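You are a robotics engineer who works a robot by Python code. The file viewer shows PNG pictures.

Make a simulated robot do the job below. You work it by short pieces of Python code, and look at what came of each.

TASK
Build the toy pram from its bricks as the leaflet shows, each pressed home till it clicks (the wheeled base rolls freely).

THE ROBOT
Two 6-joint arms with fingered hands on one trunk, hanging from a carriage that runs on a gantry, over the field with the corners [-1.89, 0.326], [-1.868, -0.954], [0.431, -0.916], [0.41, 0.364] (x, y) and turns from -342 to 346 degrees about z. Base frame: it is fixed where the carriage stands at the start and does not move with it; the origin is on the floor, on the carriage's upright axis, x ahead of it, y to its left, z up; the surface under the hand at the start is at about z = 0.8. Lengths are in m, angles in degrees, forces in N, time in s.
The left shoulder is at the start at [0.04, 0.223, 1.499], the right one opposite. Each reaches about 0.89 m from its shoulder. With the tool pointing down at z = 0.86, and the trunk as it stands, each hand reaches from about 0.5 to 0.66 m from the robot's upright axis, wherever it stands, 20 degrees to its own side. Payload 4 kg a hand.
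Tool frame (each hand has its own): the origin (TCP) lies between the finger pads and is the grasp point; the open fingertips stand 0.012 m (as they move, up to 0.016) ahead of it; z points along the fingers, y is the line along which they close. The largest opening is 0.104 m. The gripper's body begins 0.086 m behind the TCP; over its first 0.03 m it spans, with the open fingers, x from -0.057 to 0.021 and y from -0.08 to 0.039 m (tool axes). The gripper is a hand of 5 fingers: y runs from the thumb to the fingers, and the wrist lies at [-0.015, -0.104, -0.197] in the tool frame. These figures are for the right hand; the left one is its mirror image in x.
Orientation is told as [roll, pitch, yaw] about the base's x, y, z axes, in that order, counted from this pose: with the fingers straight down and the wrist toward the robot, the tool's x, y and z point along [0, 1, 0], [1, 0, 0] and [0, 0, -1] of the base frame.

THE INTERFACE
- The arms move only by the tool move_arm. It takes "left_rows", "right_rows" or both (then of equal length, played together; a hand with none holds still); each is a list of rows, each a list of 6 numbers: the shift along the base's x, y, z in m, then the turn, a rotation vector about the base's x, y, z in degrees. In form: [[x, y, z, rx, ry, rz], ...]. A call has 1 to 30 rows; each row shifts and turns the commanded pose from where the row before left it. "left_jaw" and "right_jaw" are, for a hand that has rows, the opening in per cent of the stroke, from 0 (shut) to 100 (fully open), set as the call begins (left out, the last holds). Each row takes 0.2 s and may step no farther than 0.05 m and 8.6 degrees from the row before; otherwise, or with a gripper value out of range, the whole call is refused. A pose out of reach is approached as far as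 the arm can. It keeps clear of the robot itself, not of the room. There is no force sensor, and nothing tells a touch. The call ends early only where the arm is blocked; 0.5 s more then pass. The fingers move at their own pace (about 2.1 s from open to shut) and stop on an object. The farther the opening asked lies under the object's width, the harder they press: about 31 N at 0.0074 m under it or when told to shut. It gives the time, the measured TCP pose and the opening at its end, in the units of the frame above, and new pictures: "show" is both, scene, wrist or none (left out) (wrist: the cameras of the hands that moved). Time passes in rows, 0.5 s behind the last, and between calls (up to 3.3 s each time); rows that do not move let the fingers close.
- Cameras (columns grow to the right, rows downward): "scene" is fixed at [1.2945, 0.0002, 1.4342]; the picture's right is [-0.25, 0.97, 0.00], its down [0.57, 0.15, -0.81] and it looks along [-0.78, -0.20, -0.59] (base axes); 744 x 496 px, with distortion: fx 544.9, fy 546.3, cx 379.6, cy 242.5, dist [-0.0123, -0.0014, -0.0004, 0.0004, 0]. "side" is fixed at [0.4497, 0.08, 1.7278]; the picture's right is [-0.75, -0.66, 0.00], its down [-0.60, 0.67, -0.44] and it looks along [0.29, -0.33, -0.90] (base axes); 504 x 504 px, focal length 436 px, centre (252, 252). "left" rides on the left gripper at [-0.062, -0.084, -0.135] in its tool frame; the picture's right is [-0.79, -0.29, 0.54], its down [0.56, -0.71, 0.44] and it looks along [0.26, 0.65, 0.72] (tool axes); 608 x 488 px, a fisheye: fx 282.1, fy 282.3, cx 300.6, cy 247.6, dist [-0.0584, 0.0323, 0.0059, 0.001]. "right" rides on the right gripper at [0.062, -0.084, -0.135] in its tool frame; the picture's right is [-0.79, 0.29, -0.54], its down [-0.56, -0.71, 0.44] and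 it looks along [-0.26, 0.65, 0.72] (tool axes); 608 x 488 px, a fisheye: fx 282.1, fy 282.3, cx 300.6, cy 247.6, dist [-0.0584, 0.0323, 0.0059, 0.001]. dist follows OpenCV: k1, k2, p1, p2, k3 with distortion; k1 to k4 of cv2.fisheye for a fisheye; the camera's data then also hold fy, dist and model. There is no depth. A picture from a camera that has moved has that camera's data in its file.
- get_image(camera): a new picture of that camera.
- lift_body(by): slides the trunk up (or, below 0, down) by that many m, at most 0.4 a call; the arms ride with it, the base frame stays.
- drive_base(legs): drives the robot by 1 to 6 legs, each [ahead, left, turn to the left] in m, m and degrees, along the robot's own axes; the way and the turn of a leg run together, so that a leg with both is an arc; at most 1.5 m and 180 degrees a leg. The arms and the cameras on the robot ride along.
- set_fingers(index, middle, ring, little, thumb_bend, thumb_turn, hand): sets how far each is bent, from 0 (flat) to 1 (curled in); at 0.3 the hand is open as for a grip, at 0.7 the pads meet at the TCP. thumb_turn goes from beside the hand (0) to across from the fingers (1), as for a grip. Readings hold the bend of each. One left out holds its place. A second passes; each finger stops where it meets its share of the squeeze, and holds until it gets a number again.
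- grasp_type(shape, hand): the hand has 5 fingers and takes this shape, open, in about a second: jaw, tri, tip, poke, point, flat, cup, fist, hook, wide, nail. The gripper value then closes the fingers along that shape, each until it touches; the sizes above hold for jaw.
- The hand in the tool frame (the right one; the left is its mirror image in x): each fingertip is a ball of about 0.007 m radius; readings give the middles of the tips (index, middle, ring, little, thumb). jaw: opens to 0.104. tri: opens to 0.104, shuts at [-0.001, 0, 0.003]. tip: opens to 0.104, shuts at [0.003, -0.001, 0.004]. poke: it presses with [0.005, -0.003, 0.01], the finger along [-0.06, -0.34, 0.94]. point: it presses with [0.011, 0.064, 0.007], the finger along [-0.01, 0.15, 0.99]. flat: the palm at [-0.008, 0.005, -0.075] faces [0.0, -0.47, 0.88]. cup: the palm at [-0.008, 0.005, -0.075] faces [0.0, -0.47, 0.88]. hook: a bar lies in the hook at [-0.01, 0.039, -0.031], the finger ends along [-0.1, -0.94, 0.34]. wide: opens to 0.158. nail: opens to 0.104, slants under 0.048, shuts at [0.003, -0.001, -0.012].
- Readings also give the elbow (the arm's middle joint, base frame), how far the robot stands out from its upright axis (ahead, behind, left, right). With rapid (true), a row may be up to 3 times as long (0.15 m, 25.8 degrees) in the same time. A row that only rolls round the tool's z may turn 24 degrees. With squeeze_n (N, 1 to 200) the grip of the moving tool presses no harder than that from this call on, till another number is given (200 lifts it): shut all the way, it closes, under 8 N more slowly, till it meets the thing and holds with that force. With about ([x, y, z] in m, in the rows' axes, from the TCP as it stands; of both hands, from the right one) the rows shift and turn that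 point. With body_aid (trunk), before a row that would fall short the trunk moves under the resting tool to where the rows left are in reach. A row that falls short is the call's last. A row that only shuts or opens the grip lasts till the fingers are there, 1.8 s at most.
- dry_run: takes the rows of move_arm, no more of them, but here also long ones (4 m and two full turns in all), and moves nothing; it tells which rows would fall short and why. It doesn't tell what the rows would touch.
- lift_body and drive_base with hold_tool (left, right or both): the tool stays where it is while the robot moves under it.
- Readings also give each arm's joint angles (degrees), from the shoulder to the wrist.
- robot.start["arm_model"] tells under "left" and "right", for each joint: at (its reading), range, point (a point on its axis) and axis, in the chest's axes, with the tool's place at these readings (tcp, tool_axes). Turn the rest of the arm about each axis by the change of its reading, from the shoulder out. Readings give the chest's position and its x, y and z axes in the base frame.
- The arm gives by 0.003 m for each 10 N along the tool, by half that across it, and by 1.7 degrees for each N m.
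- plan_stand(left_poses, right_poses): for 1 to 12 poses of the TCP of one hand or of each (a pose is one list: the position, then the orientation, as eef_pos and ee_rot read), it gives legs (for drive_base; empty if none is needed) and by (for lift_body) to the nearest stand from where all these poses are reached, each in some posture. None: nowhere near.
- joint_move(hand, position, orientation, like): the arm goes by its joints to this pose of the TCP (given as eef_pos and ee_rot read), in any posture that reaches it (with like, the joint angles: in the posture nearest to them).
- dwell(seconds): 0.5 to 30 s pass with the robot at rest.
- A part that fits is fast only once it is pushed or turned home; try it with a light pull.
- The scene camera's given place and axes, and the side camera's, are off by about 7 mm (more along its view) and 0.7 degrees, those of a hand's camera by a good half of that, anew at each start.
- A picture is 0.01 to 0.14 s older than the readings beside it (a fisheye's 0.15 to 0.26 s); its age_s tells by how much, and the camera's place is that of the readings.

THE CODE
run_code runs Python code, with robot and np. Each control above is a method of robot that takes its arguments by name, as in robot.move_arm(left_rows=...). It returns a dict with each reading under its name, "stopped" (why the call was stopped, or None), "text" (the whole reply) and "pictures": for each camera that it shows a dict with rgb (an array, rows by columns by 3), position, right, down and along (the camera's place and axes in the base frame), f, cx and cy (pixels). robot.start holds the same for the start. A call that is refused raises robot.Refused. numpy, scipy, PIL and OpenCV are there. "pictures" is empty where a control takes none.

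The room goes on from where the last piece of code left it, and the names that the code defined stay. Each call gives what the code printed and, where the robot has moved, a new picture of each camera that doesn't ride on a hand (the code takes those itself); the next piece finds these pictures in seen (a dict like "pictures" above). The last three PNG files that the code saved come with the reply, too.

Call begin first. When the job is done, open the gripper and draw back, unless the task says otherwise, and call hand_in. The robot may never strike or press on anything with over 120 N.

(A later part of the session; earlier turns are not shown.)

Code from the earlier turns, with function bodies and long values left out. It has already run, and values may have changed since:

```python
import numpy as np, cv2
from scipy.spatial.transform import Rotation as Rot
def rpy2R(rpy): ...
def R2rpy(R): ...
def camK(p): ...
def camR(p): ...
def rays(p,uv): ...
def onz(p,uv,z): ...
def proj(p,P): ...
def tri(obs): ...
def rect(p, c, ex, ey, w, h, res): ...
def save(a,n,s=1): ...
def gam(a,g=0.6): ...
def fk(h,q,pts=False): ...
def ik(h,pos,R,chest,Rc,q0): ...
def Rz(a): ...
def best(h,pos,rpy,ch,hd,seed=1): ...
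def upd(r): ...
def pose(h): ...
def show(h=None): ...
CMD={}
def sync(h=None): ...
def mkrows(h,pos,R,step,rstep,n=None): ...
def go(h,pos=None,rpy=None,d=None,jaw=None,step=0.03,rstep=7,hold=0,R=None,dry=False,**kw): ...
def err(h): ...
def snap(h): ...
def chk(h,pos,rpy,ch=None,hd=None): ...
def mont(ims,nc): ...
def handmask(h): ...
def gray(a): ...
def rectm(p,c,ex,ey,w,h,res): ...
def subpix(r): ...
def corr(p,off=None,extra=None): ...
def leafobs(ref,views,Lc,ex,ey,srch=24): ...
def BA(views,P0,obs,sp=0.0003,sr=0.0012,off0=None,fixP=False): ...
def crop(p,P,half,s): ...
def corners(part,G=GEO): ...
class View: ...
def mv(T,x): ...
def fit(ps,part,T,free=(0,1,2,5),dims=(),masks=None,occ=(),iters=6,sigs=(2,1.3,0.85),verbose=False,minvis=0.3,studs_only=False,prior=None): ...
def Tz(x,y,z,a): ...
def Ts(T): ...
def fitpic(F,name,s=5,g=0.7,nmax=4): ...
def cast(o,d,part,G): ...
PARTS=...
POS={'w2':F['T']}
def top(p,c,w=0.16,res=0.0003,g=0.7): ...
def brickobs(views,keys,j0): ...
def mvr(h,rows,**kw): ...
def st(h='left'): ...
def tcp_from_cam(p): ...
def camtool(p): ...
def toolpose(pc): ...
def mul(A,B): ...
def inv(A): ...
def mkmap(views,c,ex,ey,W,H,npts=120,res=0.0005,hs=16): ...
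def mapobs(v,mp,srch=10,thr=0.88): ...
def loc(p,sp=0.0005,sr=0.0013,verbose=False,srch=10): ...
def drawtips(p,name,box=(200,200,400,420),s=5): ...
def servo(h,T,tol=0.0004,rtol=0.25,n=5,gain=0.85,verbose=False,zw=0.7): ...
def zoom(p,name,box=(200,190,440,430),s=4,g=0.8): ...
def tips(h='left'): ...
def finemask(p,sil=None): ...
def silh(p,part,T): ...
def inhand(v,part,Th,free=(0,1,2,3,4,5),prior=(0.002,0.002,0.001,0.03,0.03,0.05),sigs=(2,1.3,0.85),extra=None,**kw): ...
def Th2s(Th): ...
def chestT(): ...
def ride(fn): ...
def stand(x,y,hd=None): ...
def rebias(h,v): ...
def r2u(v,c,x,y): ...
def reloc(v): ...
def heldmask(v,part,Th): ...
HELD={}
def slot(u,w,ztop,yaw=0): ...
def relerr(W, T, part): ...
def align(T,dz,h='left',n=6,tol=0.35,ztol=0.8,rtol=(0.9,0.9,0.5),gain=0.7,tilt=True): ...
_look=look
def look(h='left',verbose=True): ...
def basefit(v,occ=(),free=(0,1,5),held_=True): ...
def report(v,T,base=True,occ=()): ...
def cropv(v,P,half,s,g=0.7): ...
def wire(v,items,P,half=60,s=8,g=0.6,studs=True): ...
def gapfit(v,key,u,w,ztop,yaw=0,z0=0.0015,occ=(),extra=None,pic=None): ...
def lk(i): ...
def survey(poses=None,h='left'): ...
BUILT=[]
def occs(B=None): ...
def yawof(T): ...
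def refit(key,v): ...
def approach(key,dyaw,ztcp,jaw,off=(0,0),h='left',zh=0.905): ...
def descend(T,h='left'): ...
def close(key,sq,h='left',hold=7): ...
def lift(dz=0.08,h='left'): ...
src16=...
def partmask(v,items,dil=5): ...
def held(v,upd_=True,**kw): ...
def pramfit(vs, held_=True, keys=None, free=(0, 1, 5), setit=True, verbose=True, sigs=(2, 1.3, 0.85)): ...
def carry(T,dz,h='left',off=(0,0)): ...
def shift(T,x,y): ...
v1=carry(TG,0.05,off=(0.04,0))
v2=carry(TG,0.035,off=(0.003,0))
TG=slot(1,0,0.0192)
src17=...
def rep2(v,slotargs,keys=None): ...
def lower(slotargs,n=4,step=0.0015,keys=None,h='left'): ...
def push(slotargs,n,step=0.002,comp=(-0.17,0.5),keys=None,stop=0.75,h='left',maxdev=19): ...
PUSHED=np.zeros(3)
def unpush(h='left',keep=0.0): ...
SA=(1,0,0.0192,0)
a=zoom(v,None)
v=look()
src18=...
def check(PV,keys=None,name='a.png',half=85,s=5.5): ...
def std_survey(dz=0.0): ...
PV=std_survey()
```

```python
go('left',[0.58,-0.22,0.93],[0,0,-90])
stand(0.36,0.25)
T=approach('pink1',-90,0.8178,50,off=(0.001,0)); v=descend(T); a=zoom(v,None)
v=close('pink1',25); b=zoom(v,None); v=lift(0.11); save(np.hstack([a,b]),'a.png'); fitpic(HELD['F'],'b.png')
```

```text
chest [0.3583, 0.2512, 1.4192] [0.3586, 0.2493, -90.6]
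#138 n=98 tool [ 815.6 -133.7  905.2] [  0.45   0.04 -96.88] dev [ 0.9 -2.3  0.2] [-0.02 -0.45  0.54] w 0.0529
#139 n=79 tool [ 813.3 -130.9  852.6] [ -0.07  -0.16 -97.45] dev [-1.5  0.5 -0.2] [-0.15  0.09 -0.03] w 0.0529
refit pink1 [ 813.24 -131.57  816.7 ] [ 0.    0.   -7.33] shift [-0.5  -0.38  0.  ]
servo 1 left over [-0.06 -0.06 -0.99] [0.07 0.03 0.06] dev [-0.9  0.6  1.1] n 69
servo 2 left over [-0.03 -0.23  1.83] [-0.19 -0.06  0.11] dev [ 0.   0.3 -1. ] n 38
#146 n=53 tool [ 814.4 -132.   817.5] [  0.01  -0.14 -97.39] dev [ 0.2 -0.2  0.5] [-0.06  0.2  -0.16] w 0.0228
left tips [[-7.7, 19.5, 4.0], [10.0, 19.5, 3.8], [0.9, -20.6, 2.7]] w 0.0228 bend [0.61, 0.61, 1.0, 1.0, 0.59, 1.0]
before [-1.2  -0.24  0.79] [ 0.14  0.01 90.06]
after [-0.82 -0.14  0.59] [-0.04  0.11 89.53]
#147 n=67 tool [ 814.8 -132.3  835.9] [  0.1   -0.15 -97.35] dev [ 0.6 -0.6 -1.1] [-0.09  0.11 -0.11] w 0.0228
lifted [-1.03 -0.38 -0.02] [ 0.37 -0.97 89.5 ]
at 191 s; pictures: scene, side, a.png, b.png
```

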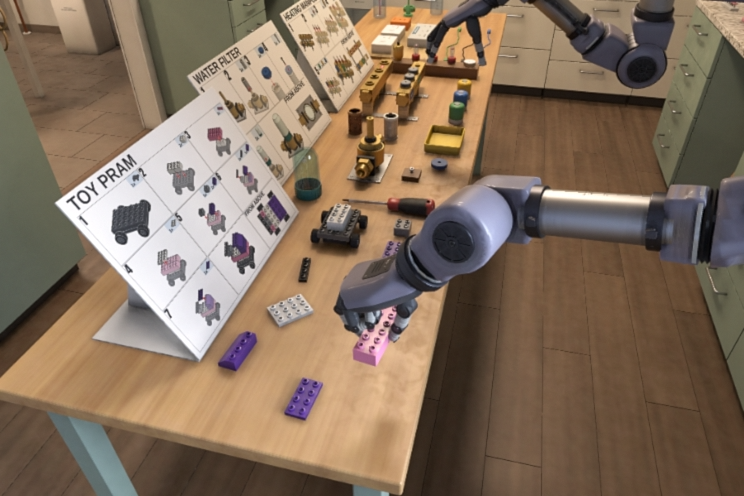

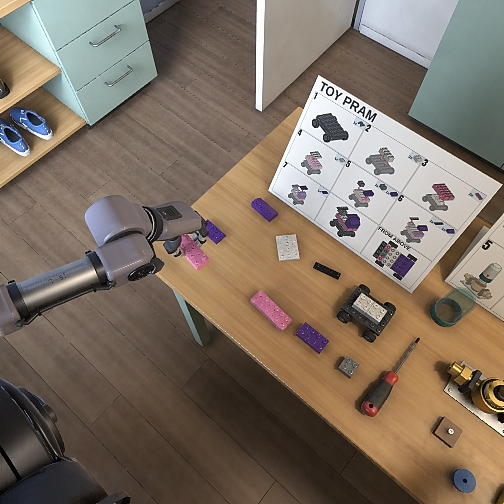

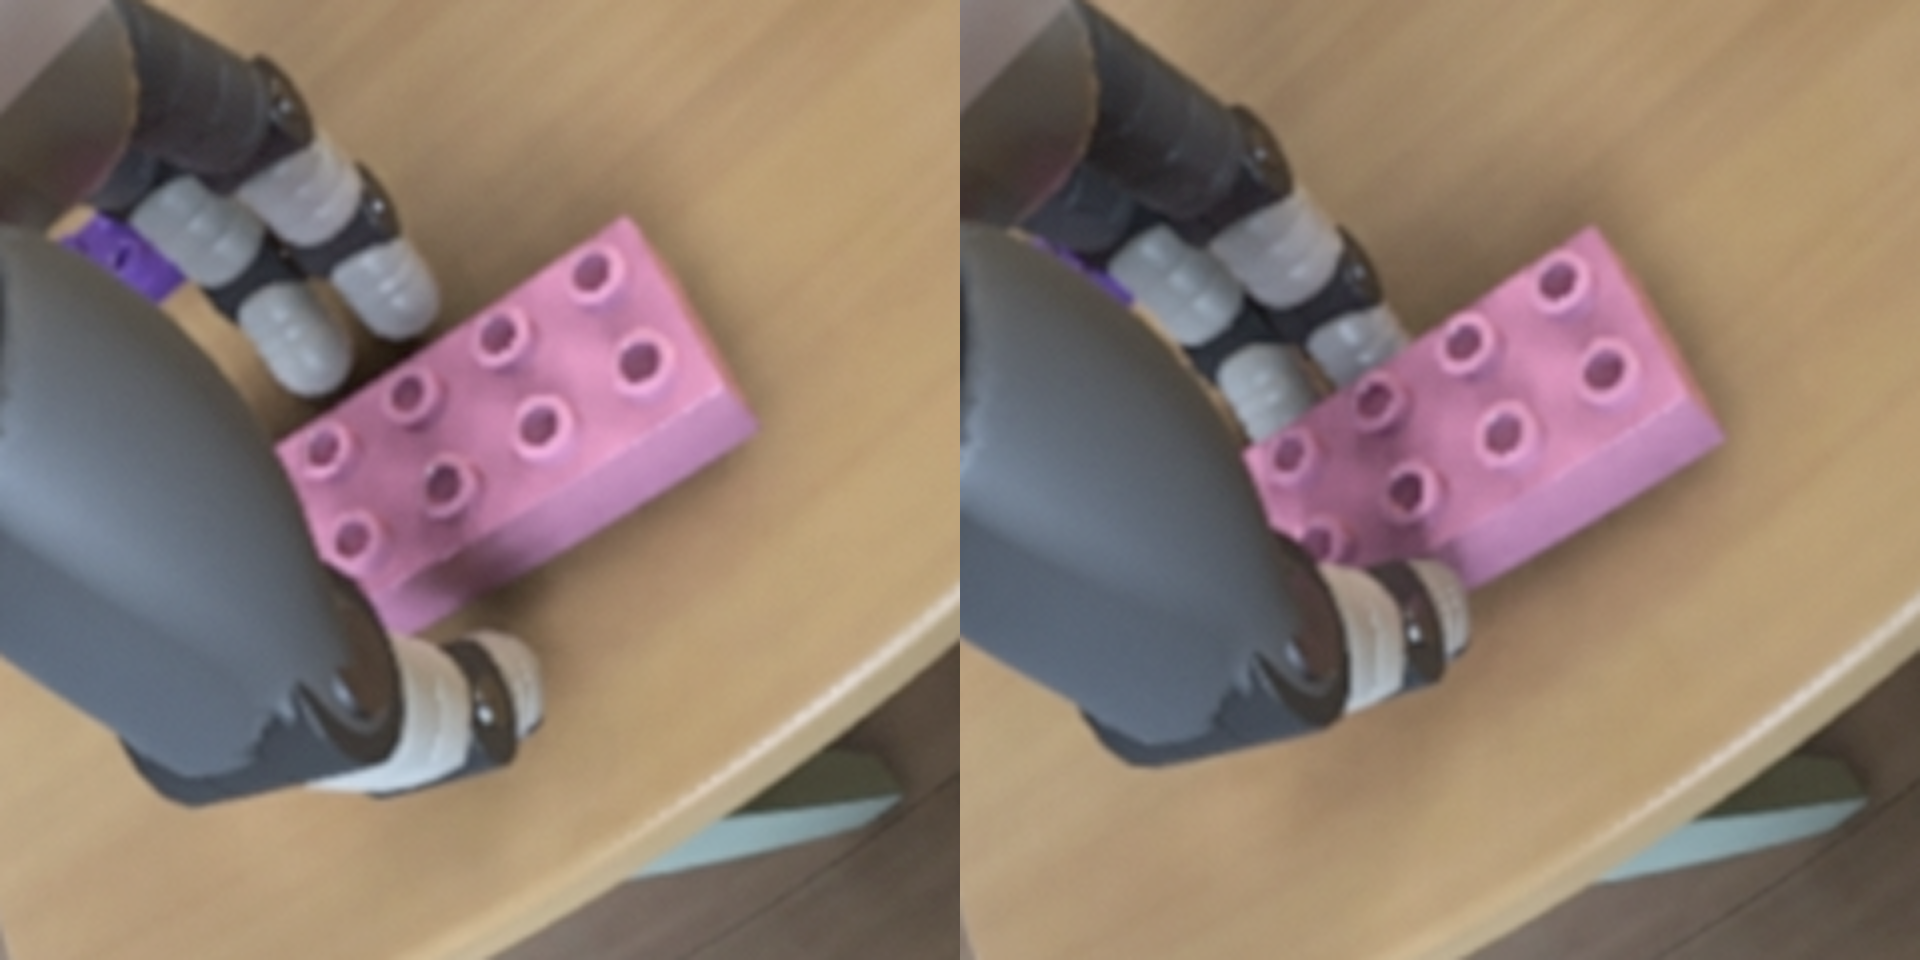

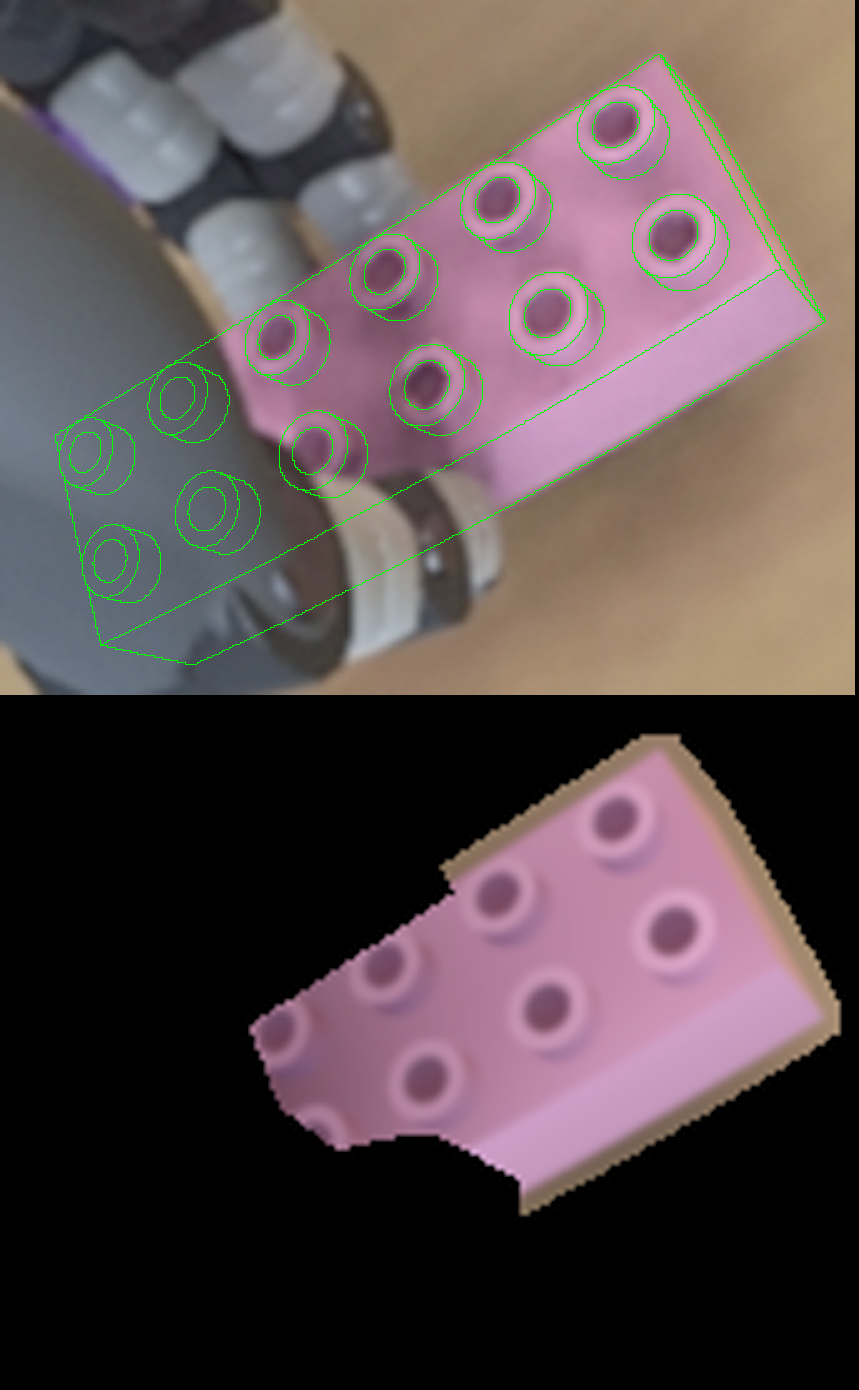

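```python
src19 = r'''
def glide(SA,dz_end=0.0052,step=0.0012,bias=(0,0),keys=None,h='left',gain=0.5,nmax=14,tol=0.45,tilt=True):
    part=HELD['part']; b=np.array([0,0,-part['H']])
    for i in range(nmax):
        v=look(h,verbose=False); d,r,zl,B=rep2(v,SA,keys); e=d[:2]-bias
        low=d[2]<dz_end*1e3+0.5
        if low and np.hypot(*e)<tol and abs(r[2])<0.7: break
        if not tilt: r[:2]=0
        rr=np.where(np.abs(r)<[0.6,0.6,0.35],0,r*0.6)
        dR=Rot.from_rotvec(-B[1]@rr,degrees=True).as_matrix(); W=mul(v['tool'],HELD['Th']); arm=v['tool'][0]-(W[0]+W[1]@b)
        dz=-min(step,max(d[2]*1e-3-dz_end,0)) if not low else (0.0006 if d[2]<dz_end*1e3-0.5 else 0)
        go(h,CMD[h][0]+B[1]@np.r_[-gain*e*1e-3,dz]+(dR@arm-arm),R=dR@CMD[h][1],hold=1,step=0.008)
    return v
'''
open('lib19.py','w').write(src19); exec(src19)
go('left',[0.68,-0.25,0.94],[0,0,-88])
stand(0.24,0.22)
SA=(0,-1,0.0384,0); TG=slot(*SA)
v1=carry(TG,0.045,off=(0.06,0)); v2=carry(TG,0.025,off=(0,0))
pramfit([v1,v2]); TG=slot(*SA)
v=align(TG,0.011,n=1,tol=0.8)
v=glide(SA); zoom(v,'a.png')
```

```text
chest [0.2424, 0.2207, 1.4195] [0.244, 0.2217, -90.6]
#148 n=89 tool [ 521.8 -320.4  911.9] [ -1.21  -0.33 -87.11] dev [-1.5  0.1 -1.5] [ 0.02  0.24 -0.23] w 0.0223
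#149 n=66 tool [ 463.4 -325.6  893.3] [ -1.22  -0.34 -87.13] dev [ 0.  -2.3 -0.1] [ 0.01  0.25 -0.25] w 0.0223
    base [-0.37  0.33  0.  ] -0.04 sd [0.09 0.08] 0.1
    w2 [-0.22  0.13  0.  ] -0.23 sd [0.09 0.08] 0.3
    w1 [-0.21 -0.01  0.  ] -0.06 sd [0.09 0.09] 0.29
  pram [ 461.31 -306.85  830.  ] [0.   0.   2.55] moved [-0.26  0.15] -0.08
  #150 n=66 err [-0.37 -2.23 24.91] [-0.7   0.07  2.54] dev [ 0. -0.  0.] [ 0. -0.  0.] inhand [-1.6  -0.85  0.02] [-0.41 -1.14 92.22]
  #151 n=62 err [ 2.17  1.03 11.97] [-0.13 -0.   -1.24] dev [1.7 0.9 0.7] [-0.21 -0.5   0.27] inhand [-1.19 -0.99 -0.3 ] [-0.   -0.73 90.71]
#152 rel [ 2.26  0.59 11.88] zlock 12.97 [-0.1 -0.  -1.4] dev [1.7 0.9 0.7] inhand [-1.17 -0.92 -0.21] [ 0.06 -0.77 90.69] pram [-0.1  0.4] 0.14
#153 rel [ 1.36  0.62 10.73] zlock 11.1 [-0.  -0.1 -1. ] dev [1.9 1.2 0.6] inhand [-1.18 -0.99 -0.37] [ 0.11 -0.78 90.65] pram [-0.2  0.4] 0.16
#154 rel [ 0.68  0.42 10.26] zlock 10.33 [-0.  -0.2 -0.7] dev [1.7 1.4 1.4] inhand [-1.14 -0.91 -0.28] [ 0.06 -0.86 90.65] pram [-0.2  0.4] 0.22
#155 rel [0.18 0.1  9.  ] zlock 9.04 [-0.2 -0.2 -0.1] dev [1.5 1.2 1.4] inhand [-1.12 -0.85 -0.21] [-0.01 -0.92 90.66] pram [-0.2  0.2] 0.13
#156 rel [0.27 0.03 7.63] zlock 7.81 [-0.2 -0.1  0.4] dev [1.8 1.3 1.3] inhand [-1.1  -0.78 -0.09] [-0.01 -0.88 90.64] pram [-0.1  0.3] 0.07
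#157 rel [0.14 0.03 6.66] zlock 6.74 [-0.3 -0.2  0.4] dev [1.9 1.3 1.6] inhand [-1.09 -0.79 -0.1 ] [-0.1  -0.92 90.67] pram [-0.   0.3] 0.06
#158 rel [-0.08 -0.05  4.7 ] zlock 4.7 [-0.2 -0.2 -0.1] dev [1.8 1.3 0.7] inhand [-1.12 -0.87 -0.22] [-0.01 -0.93 90.68] pram [-0.   0.4] 0.19
at 202 s; pictures: scene, side, a.png
```

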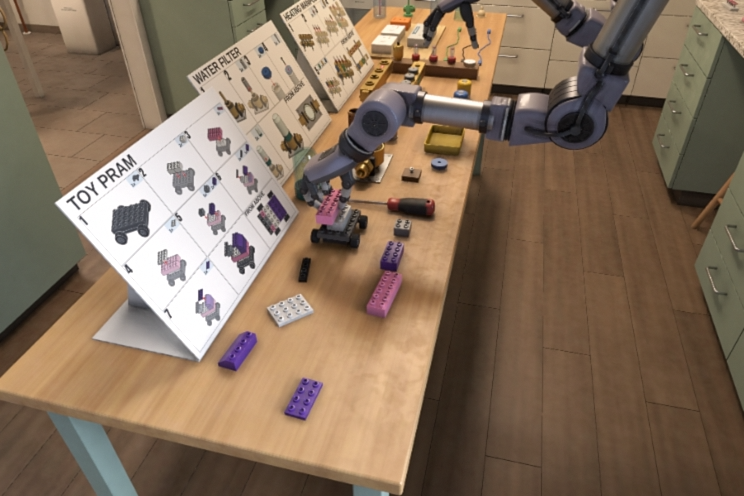

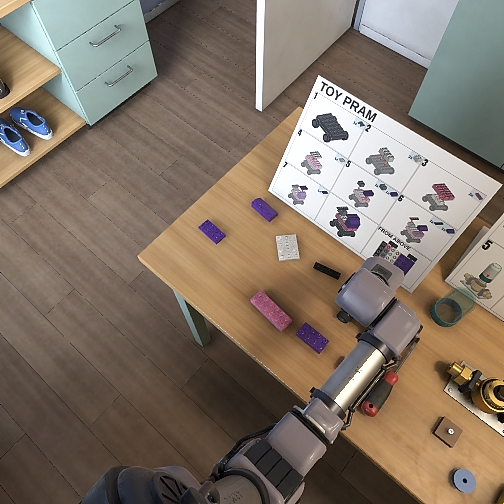

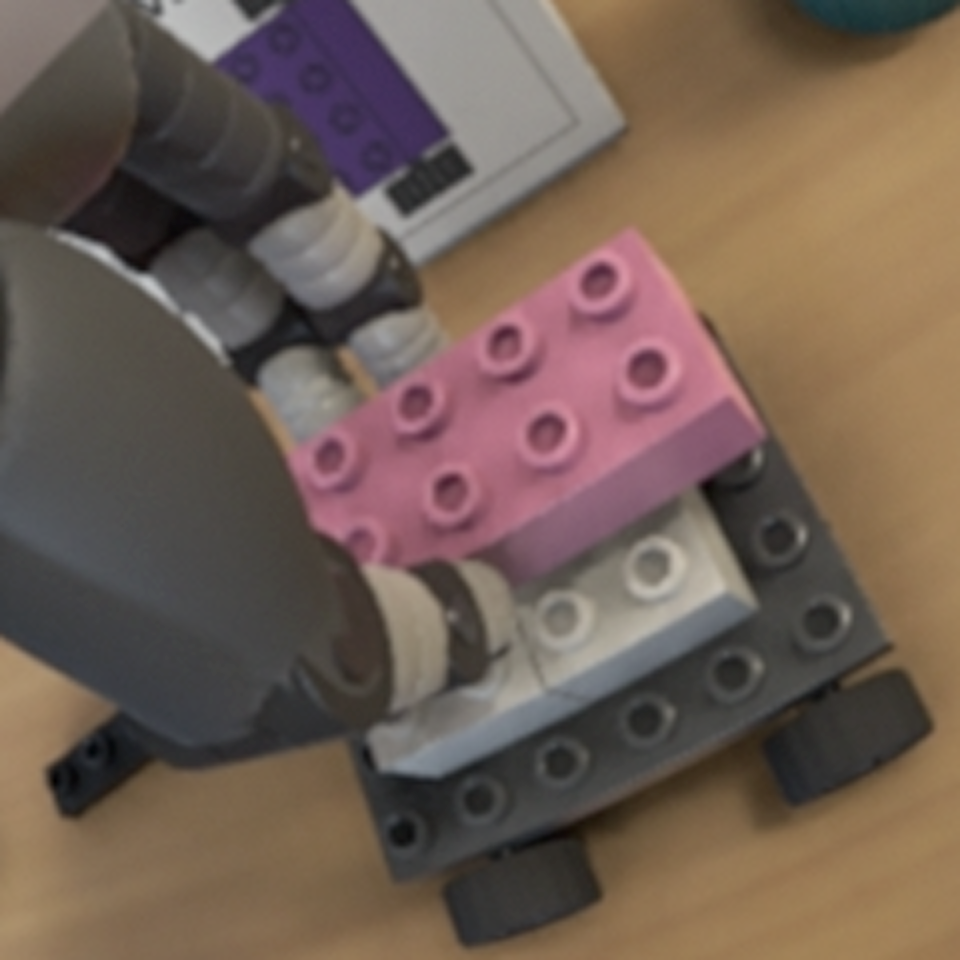

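```python
v=lower(SA,1)
PUSHED[:]=0
for i in range(9):
    st_=0.0015; dd=np.array([-0.17*st_,0.45*st_,-st_]); go('left',d=dd,hold=1); PUSHED[:]+=dd
    v=look(verbose=False); d,r,zl,B=rep2(v,SA)
    if zl<0.7 or np.abs(r[:2]).max()>4: break
zoom(v,'a.png')
```

```text
#159 rel [ 0.11 -0.71  3.77] zlock 4.65 [-0.2 -0.2 -0.1] dev [1.5 0.5 1.3] inhand [-1.1  -0.86 -0.19] [-0.04 -0.97 90.63] pram [-0.5  0.3] 0.06
#160 rel [ 0.05 -0.9   3.14] zlock 4.17 [-0.   0.  -0.2] dev [ 1.3 -0.6  2.3] inhand [-1.05 -0.75 -0.07] [ 0.15 -0.72 90.46] pram [-0.8 -0.1] 0.02
#161 rel [ 0.09 -0.8   2.92] zlock 3.87 [ 0.3 -0.1 -0.2] dev [ 2.3 -1.   3.3] inhand [-1.01 -0.51 -0.3 ] [ 0.6  -0.78 90.46] pram [-0.1 -0. ] 0.05
#162 rel [ 0.09 -0.78  2.93] zlock 3.85 [ 0.5 -0.1 -0.2] dev [ 2.3 -1.7  4.7] inhand [-0.98 -0.57 -0.48] [ 0.85 -0.81 90.48] pram [-0.3  0.1] 0.05
#163 rel [ 0.05 -0.65  2.87] zlock 3.61 [ 0.5  0.1 -0.3] dev [ 2.3 -2.4  5.8] inhand [-1.05 -0.66 -0.79] [ 0.95 -0.6  90.34] pram [-0.7 -0. ] 0.01
#164 rel [ 0.13 -0.61  2.64] zlock 3.4 [ 0.6  0.4 -0.2] dev [ 2.3 -3.2  6.8] inhand [-0.99 -0.72 -1.01] [ 1.03 -0.34 90.42] pram [-1.  -0.1] 0.06
#165 rel [ 0.26 -0.23  1.77] zlock 2.22 [0.4 0.8 0.2] dev [ 2.2 -3.7  7.2] inhand [-0.94 -0.8  -1.32] [ 0.98  0.08 90.66] pram [-1.6 -0.2] -0.12
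#166 rel [ 0.15 -0.32  1.11] zlock 1.57 [ 0.5  1.  -0.2] dev [ 2.6 -4.1  8.2] inhand [-0.91 -0.62 -1.07] [ 1.17  0.27 90.51] pram [-1.4 -0. ] 0.05
#167 rel [ 0.3  -0.52 -0.07] zlock 0.72 [ 0.2 -0.6  0. ] dev [ 2.6 -4.7  8.7] inhand [-0.98 -0.29 -0.95] [ 0.91 -1.27 90.58] pram [-1.3 -0.1] -0.04
#168 rel [ 0.28 -0.55 -0.12] zlock 0.69 [ 0.  -0.6  0.1] dev [ 2.4 -5.4 10. ] inhand [-0.97 -0.33 -1.13] [ 0.82 -1.29 90.62] pram [-1.7 -0.2] -0.04
at 207 s; pictures: scene, side, a.png
```

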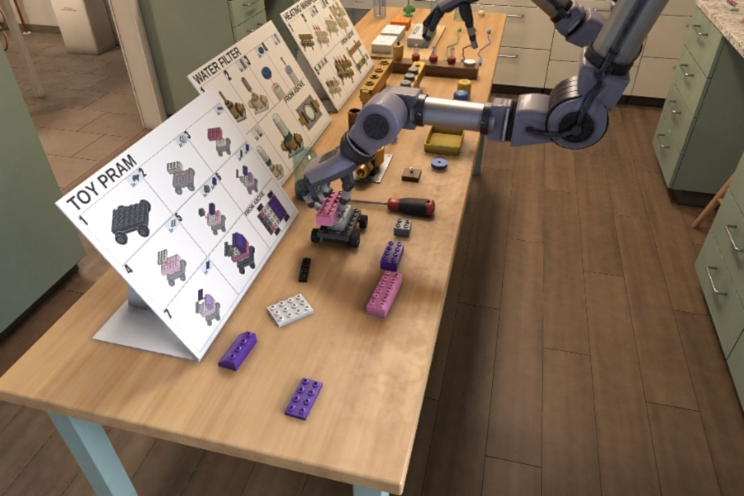

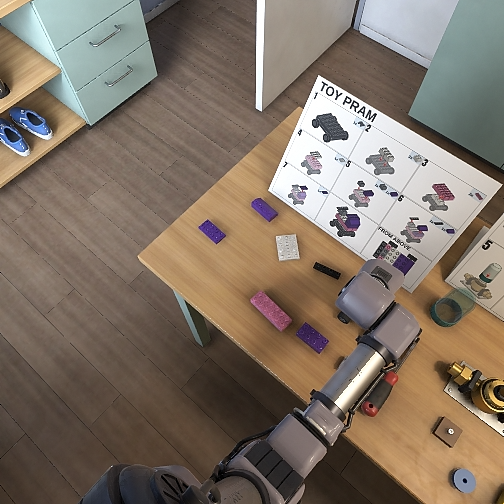

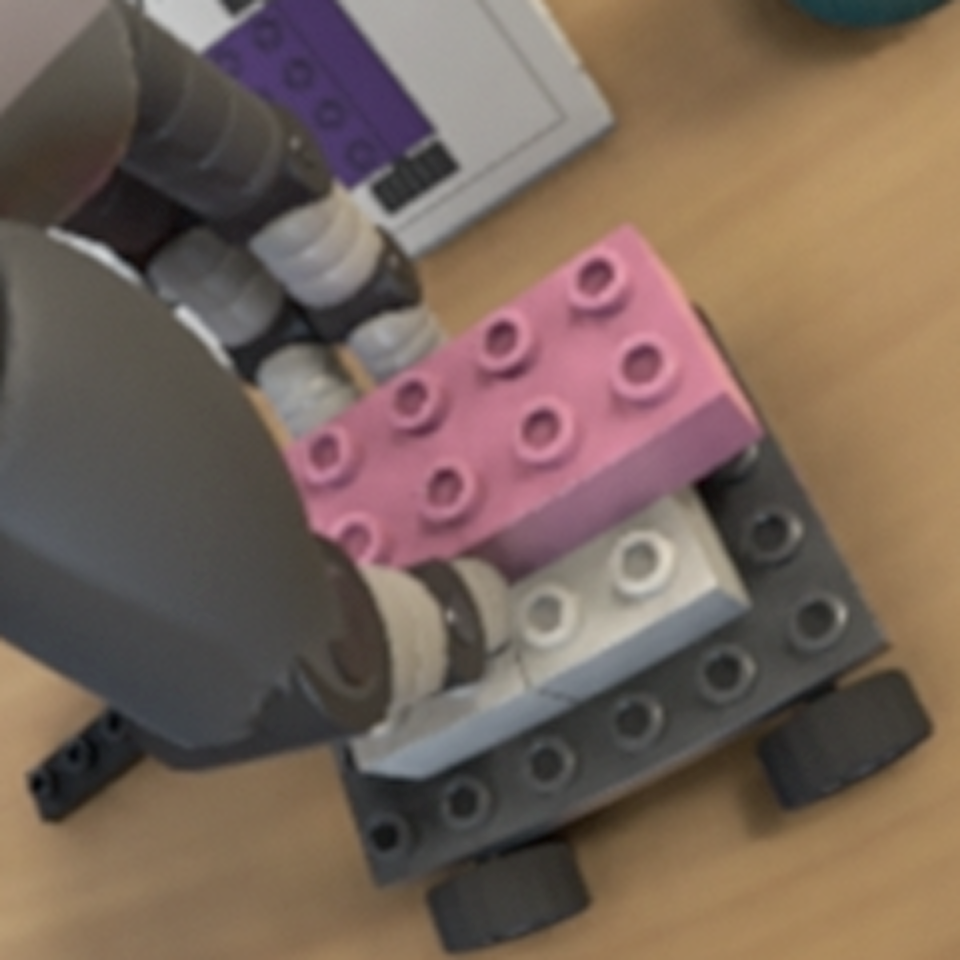

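```python
v=push(SA,2,stop=-9,comp=(-0.1,0.4))
src20 = r'''
def relax(dev0,h='left',left=0.0005):
    v=look(h,verbose=False); e=(v['dev']-np.array(dev0))*1e-3; e[2]-=left; go(h,d=e,step=0.003,hold=1); PUSHED[:]=0; return look(h)
'''
open('lib20.py','w').write(src20); exec(src20)
v=relax([1.7,1.0,1.0]); rep2(v,SA)
go('left',jaw=50,hold=4); go('left',d=[0,0,0.04],step=0.01)
BUILT.append(('pink1',)+SA)
PV=std_survey(0.019); check(PV)
```

```text
#169 rel [ 0.3  -0.46 -0.  ] zlock 0.71 [ 0.1 -0.6  0.1] dev [ 2.9 -6.1 11.8] inhand [-0.98 -0.26 -1.45] [ 1.   -1.29 90.58] pram [-1.4 -0.2] -0.11
#170 rel [ 0.16 -0.52 -0.01] zlock 0.66 [ 0.1 -0.5 -0. ] dev [ 2.4 -6.7 13.8] inhand [-0.95 -0.03 -1.35] [ 1.07 -1.1  90.46] pram [-1.9 -0.2] -0.07
#172 n=59 tool [ 460.2 -323.9  867.9] [ -0.71  -0.31 -88.05] dev [0.9 0.7 2.3] [-0.37 -0.53  0.3 ] w 0.0222
#172 rel [ 0.05 -0.37  0.19] zlock 0.64 [ 0.2 -0.5 -0.2] dev [0.9 0.7 2.3] inhand [-0.99 -0.41 -0.7 ] [ 0.47 -1.21 90.44] pram [-2.7 -0.3] 0.03
pram [ 458.75 -307.46  830.  ] [0.   0.   2.48]
   base off [-0.05 -0.05 -0.01] [-0.97 -0.08  0.28] sd [0.09 0.09 0.26] 4
   w2 off [0.01 0.13 0.07] [-1.03 -1.29  0.37] sd [0.12 0.16 0.2 ] 4
   w1 off [-0.04 -0.05 -0.2 ] [-1.2  -0.16  0.13] sd [0.11 0.14 0.23] 4
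   pink1 off [ 0.03 -0.16  0.1 ] [ 0.74  0.18 -0.24] sd [0.04 0.06 0.07] 4
at 221 s; pictures: scene, side, a.png
```

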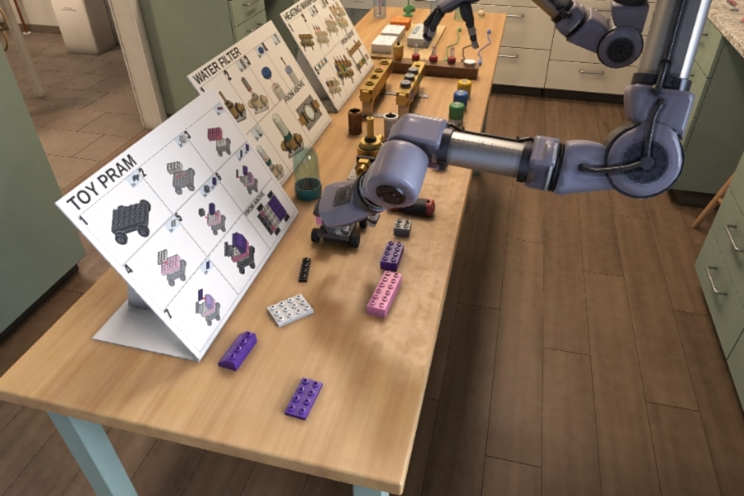

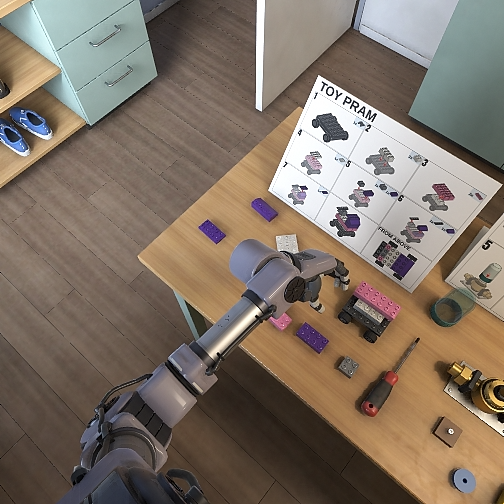

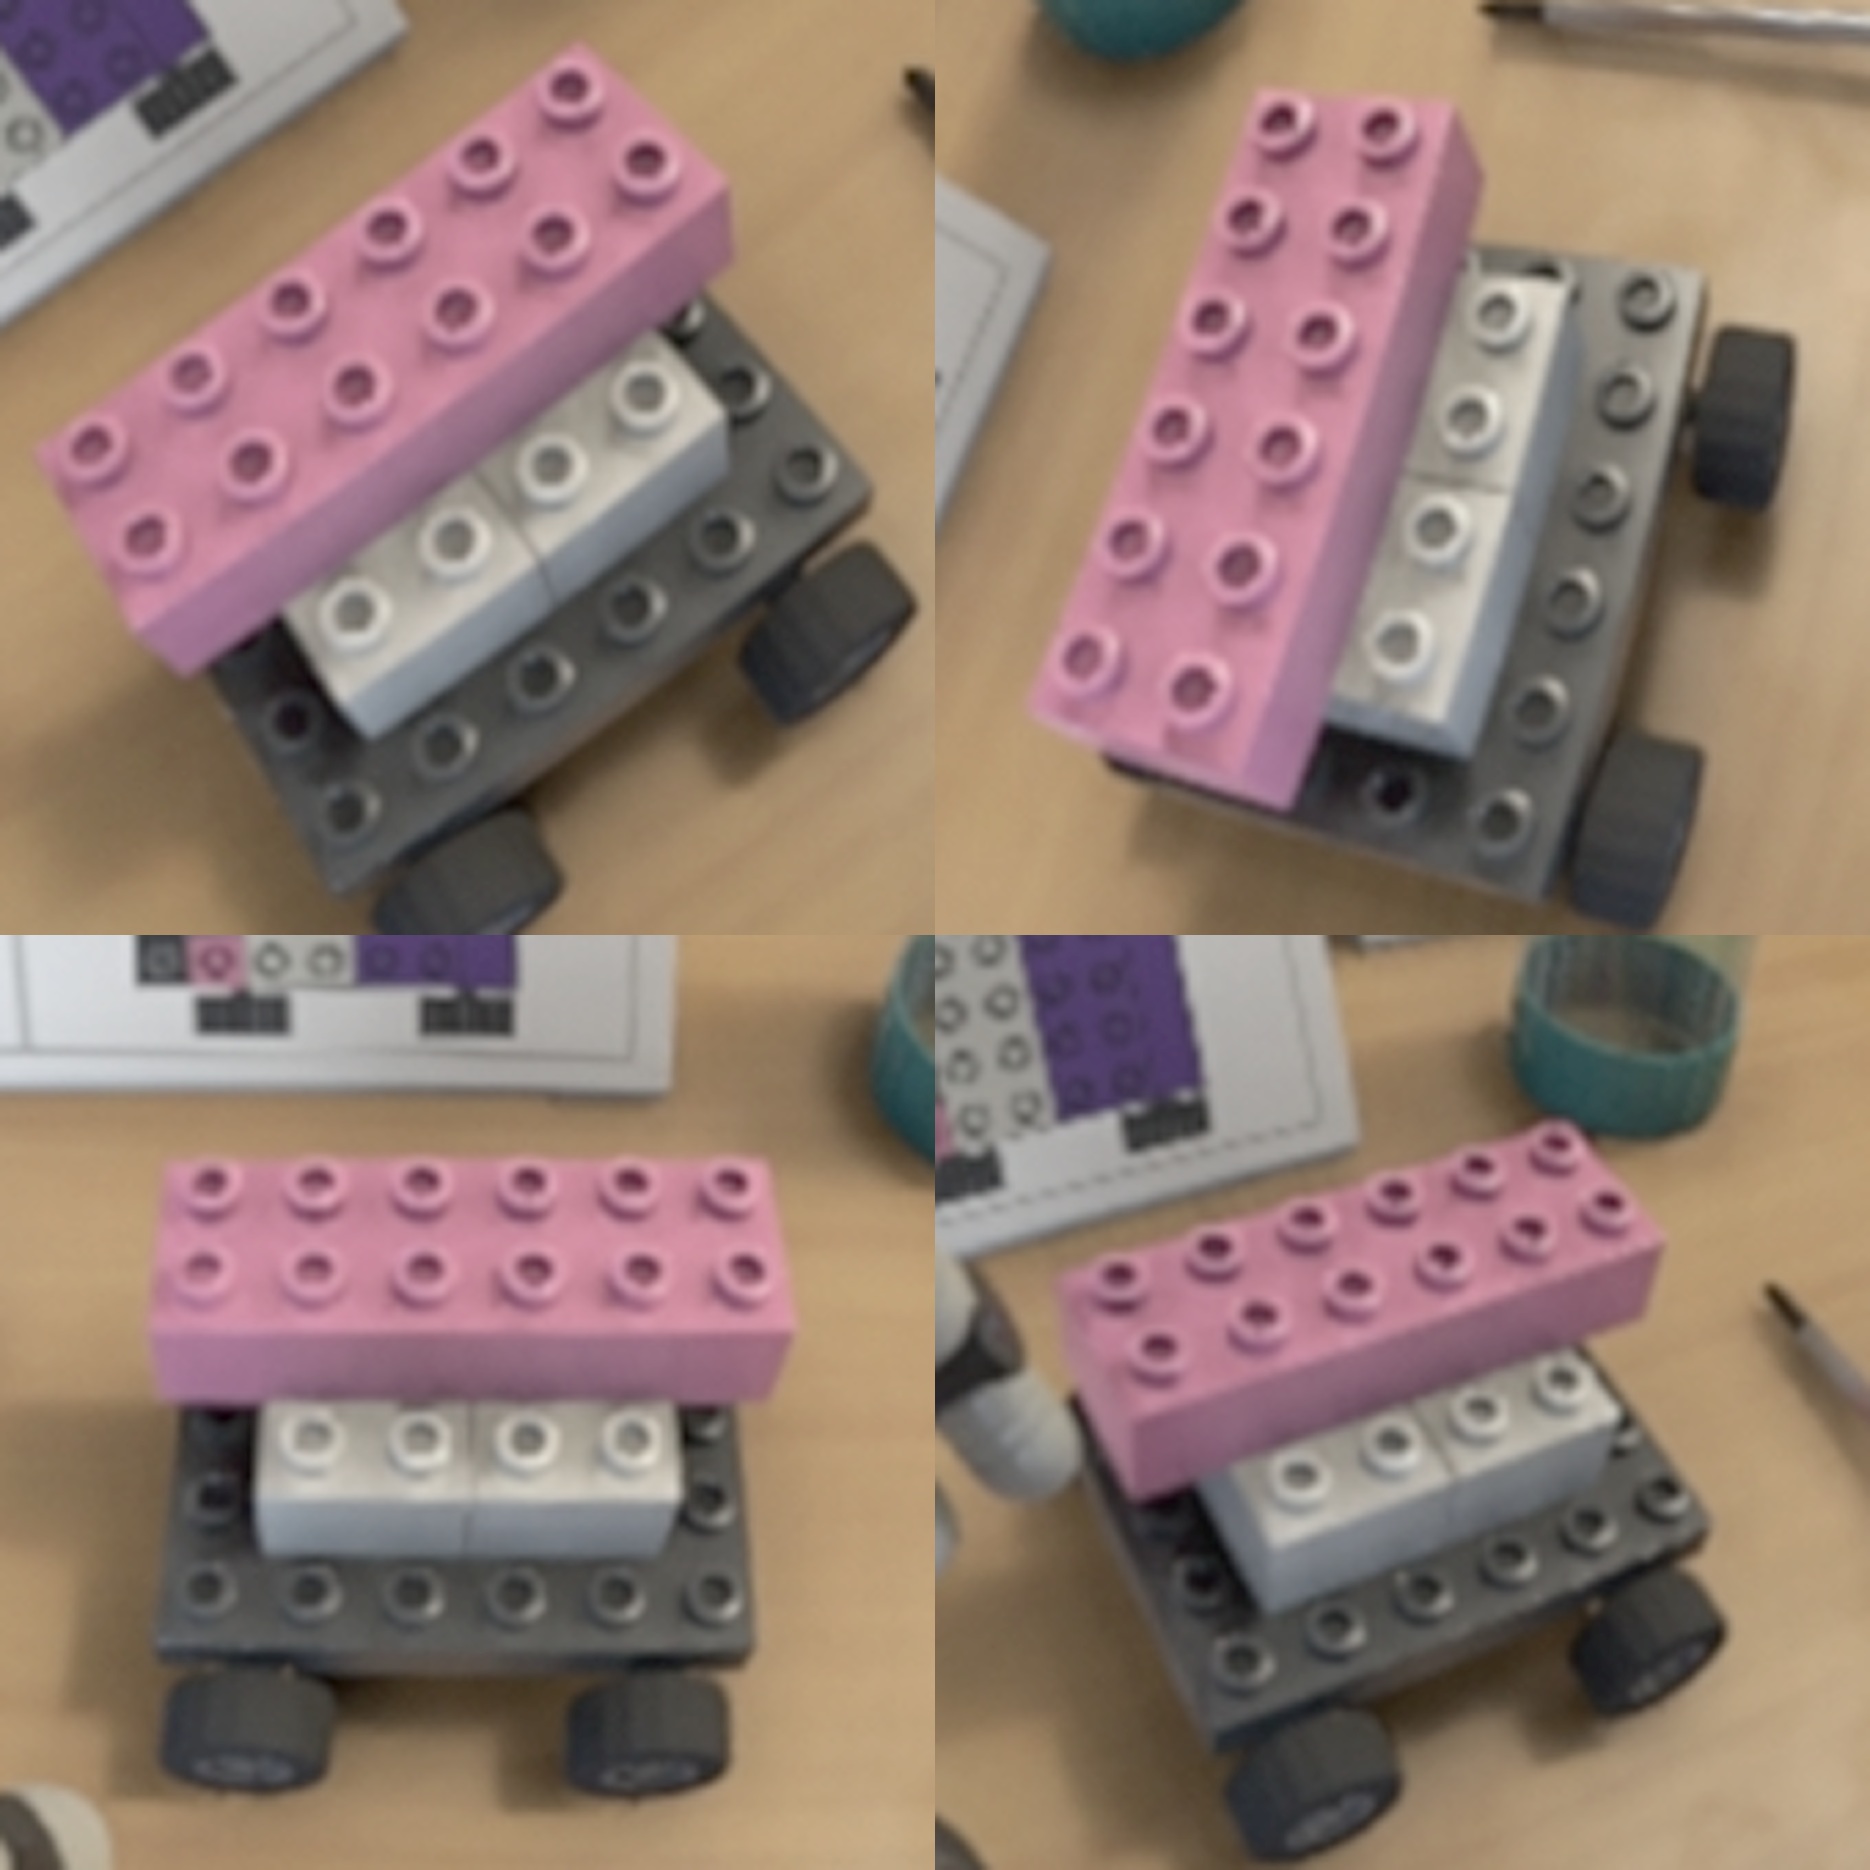

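```python
for ch in ([0.24,0.22,1.42],[0.32,0.22,1.42],[0.36,0.18,1.42],[0.36,0.25,1.42]):
    print(ch,chk('left',[0.62,-0.173,0.818],[0,0,176],ch,-90),chk('left',[0.62,-0.173,0.92],[0,0,176],ch,-90)[0],chk('left',[0.459,-0.29,0.87],[0,0,182.5],ch,-90))
go('left',[0.58,-0.22,0.93],[0,0,-120],jaw=100)
```

```text
[0.24, 0.22, 1.42] (array([  12.,   26.,    0.,   68.,   61.,  -91., -106.]), np.float64(0.0), 24, array([ 0.133,  0.372, -0.298])) [  6.  35.   0.  91.  72. -98. -89.] (array([ 25.,   6.,   0.,  67.,  42., -92., -88.]), np.float64(0.0), 23, array([ 0.211,  0.259, -0.298]))
[0.32, 0.22, 1.42] (array([  8.,  17.,   0.,  78.,  54., -92., -98.]), np.float64(0.0), 23, array([ 0.115,  0.326, -0.321])) [   5.   24.    0.  100.   62. -101.  -82.] (array([ 24.,  -3.,   0.,  69.,  34., -90., -85.]), np.float64(0.0), 20, array([ 0.207,  0.202, -0.301]))
[0.36, 0.18, 1.42] (array([ -1.,  14.,   0.,  90.,  51., -92., -94.]), np.float64(0.0), 23, array([ 0.067,  0.306, -0.334])) [  -3.   20.    0.  110.   59. -101.  -78.] (array([ 16.,  -9.,   0.,  79.,  28., -92., -83.]), np.float64(0.0), 14, array([ 0.165,  0.168, -0.317]))
[0.36, 0.25, 1.42] (array([ 13.,  11.,   0.,  74.,  48., -92., -97.]), np.float64(0.0), 23, array([ 0.143,  0.291, -0.322])) [  10.   15.    0.   96.   54. -104.  -82.] (array([ 31.,  -7.,   0.,  58.,  31., -85., -86.]), np.float64(0.0), 16, array([ 0.241,  0.179, -0.278]))
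at 223 s; pictures: scene, side
```

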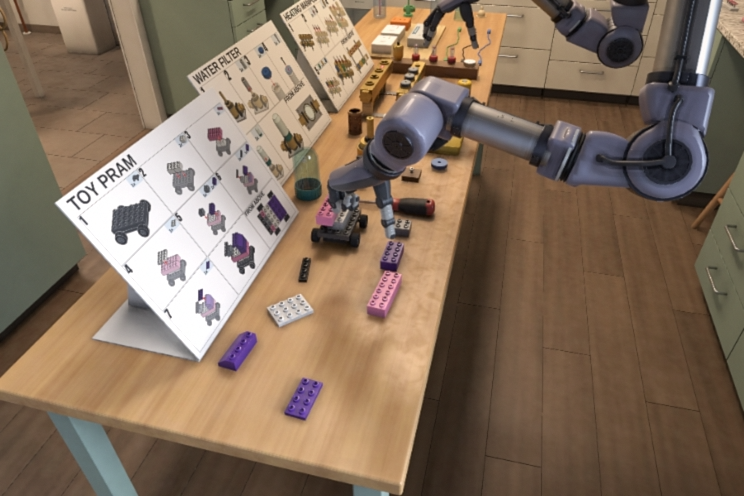

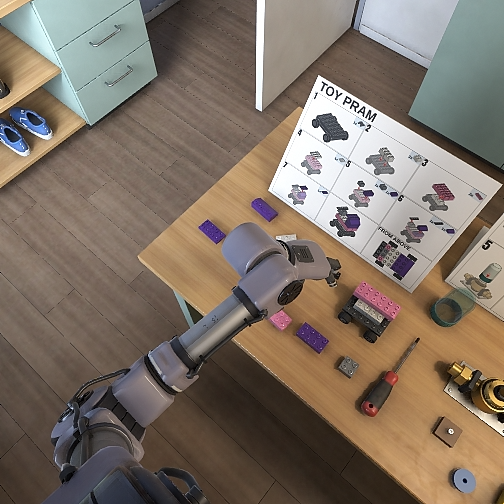

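```python
def look(h='left',verbose=True,nmin=0):
    for i in range(3):
        v=_look(h,verbose=verbose)
        if v['n']>=nmin: break
    return v
T=approach('pink2',180,0.815,100,off=(0.0,0)); v=look(); tips(); save(v['rgb'],'a.png',2); drawtips(v['raw'],'b.png',box=(200,180,420,440),s=4)
print(Th2s(mul(inv(v['tool']),POS['pink2'])))
```

```text
#177 n=13 tool [ 621.9 -172.2  906.5] [  0.8   -0.4  176.33] dev [1.6 0.6 1.5] [-0.78  0.46  0.37] w 0.0981
#178 n=4 tool [ 619.5 -172.6  848.2] [ -0.28   0.24 175.91] dev [-0.7  0.2 -1.8] [ 0.26 -0.26 -0.04] w 0.0981
refit pink2 [ 620.52 -172.88  816.7 ] [ 0.    0.   -3.88] shift [ 0.25 -0.1   0.  ]
servo 2 left over [ 0.15 -0.73 -1.05] [ 0.16 -0.06 -0.33] dev [-0.6  0.6 -0.8] n 4
#182 n=4 tool [ 620.4 -172.1  836. ] [  0.16  -0.05 176.45] dev [-0.6  0.6 -0.8] [ 0.42 -0.39  0.15] w 0.0981
left tips [[-11.1, 56.4, 2.9], [9.9, 58.6, 4.3], [0.5, -60.1, 1.6]] w 0.0981 bend [0.31, 0.3, 0.95, 0.96, 0.33, 0.98]
[ 0.66 -0.21 19.35] [  0.16  -0.05 179.67]
at 228 s; pictures: scene, side, a.png, b.png
```

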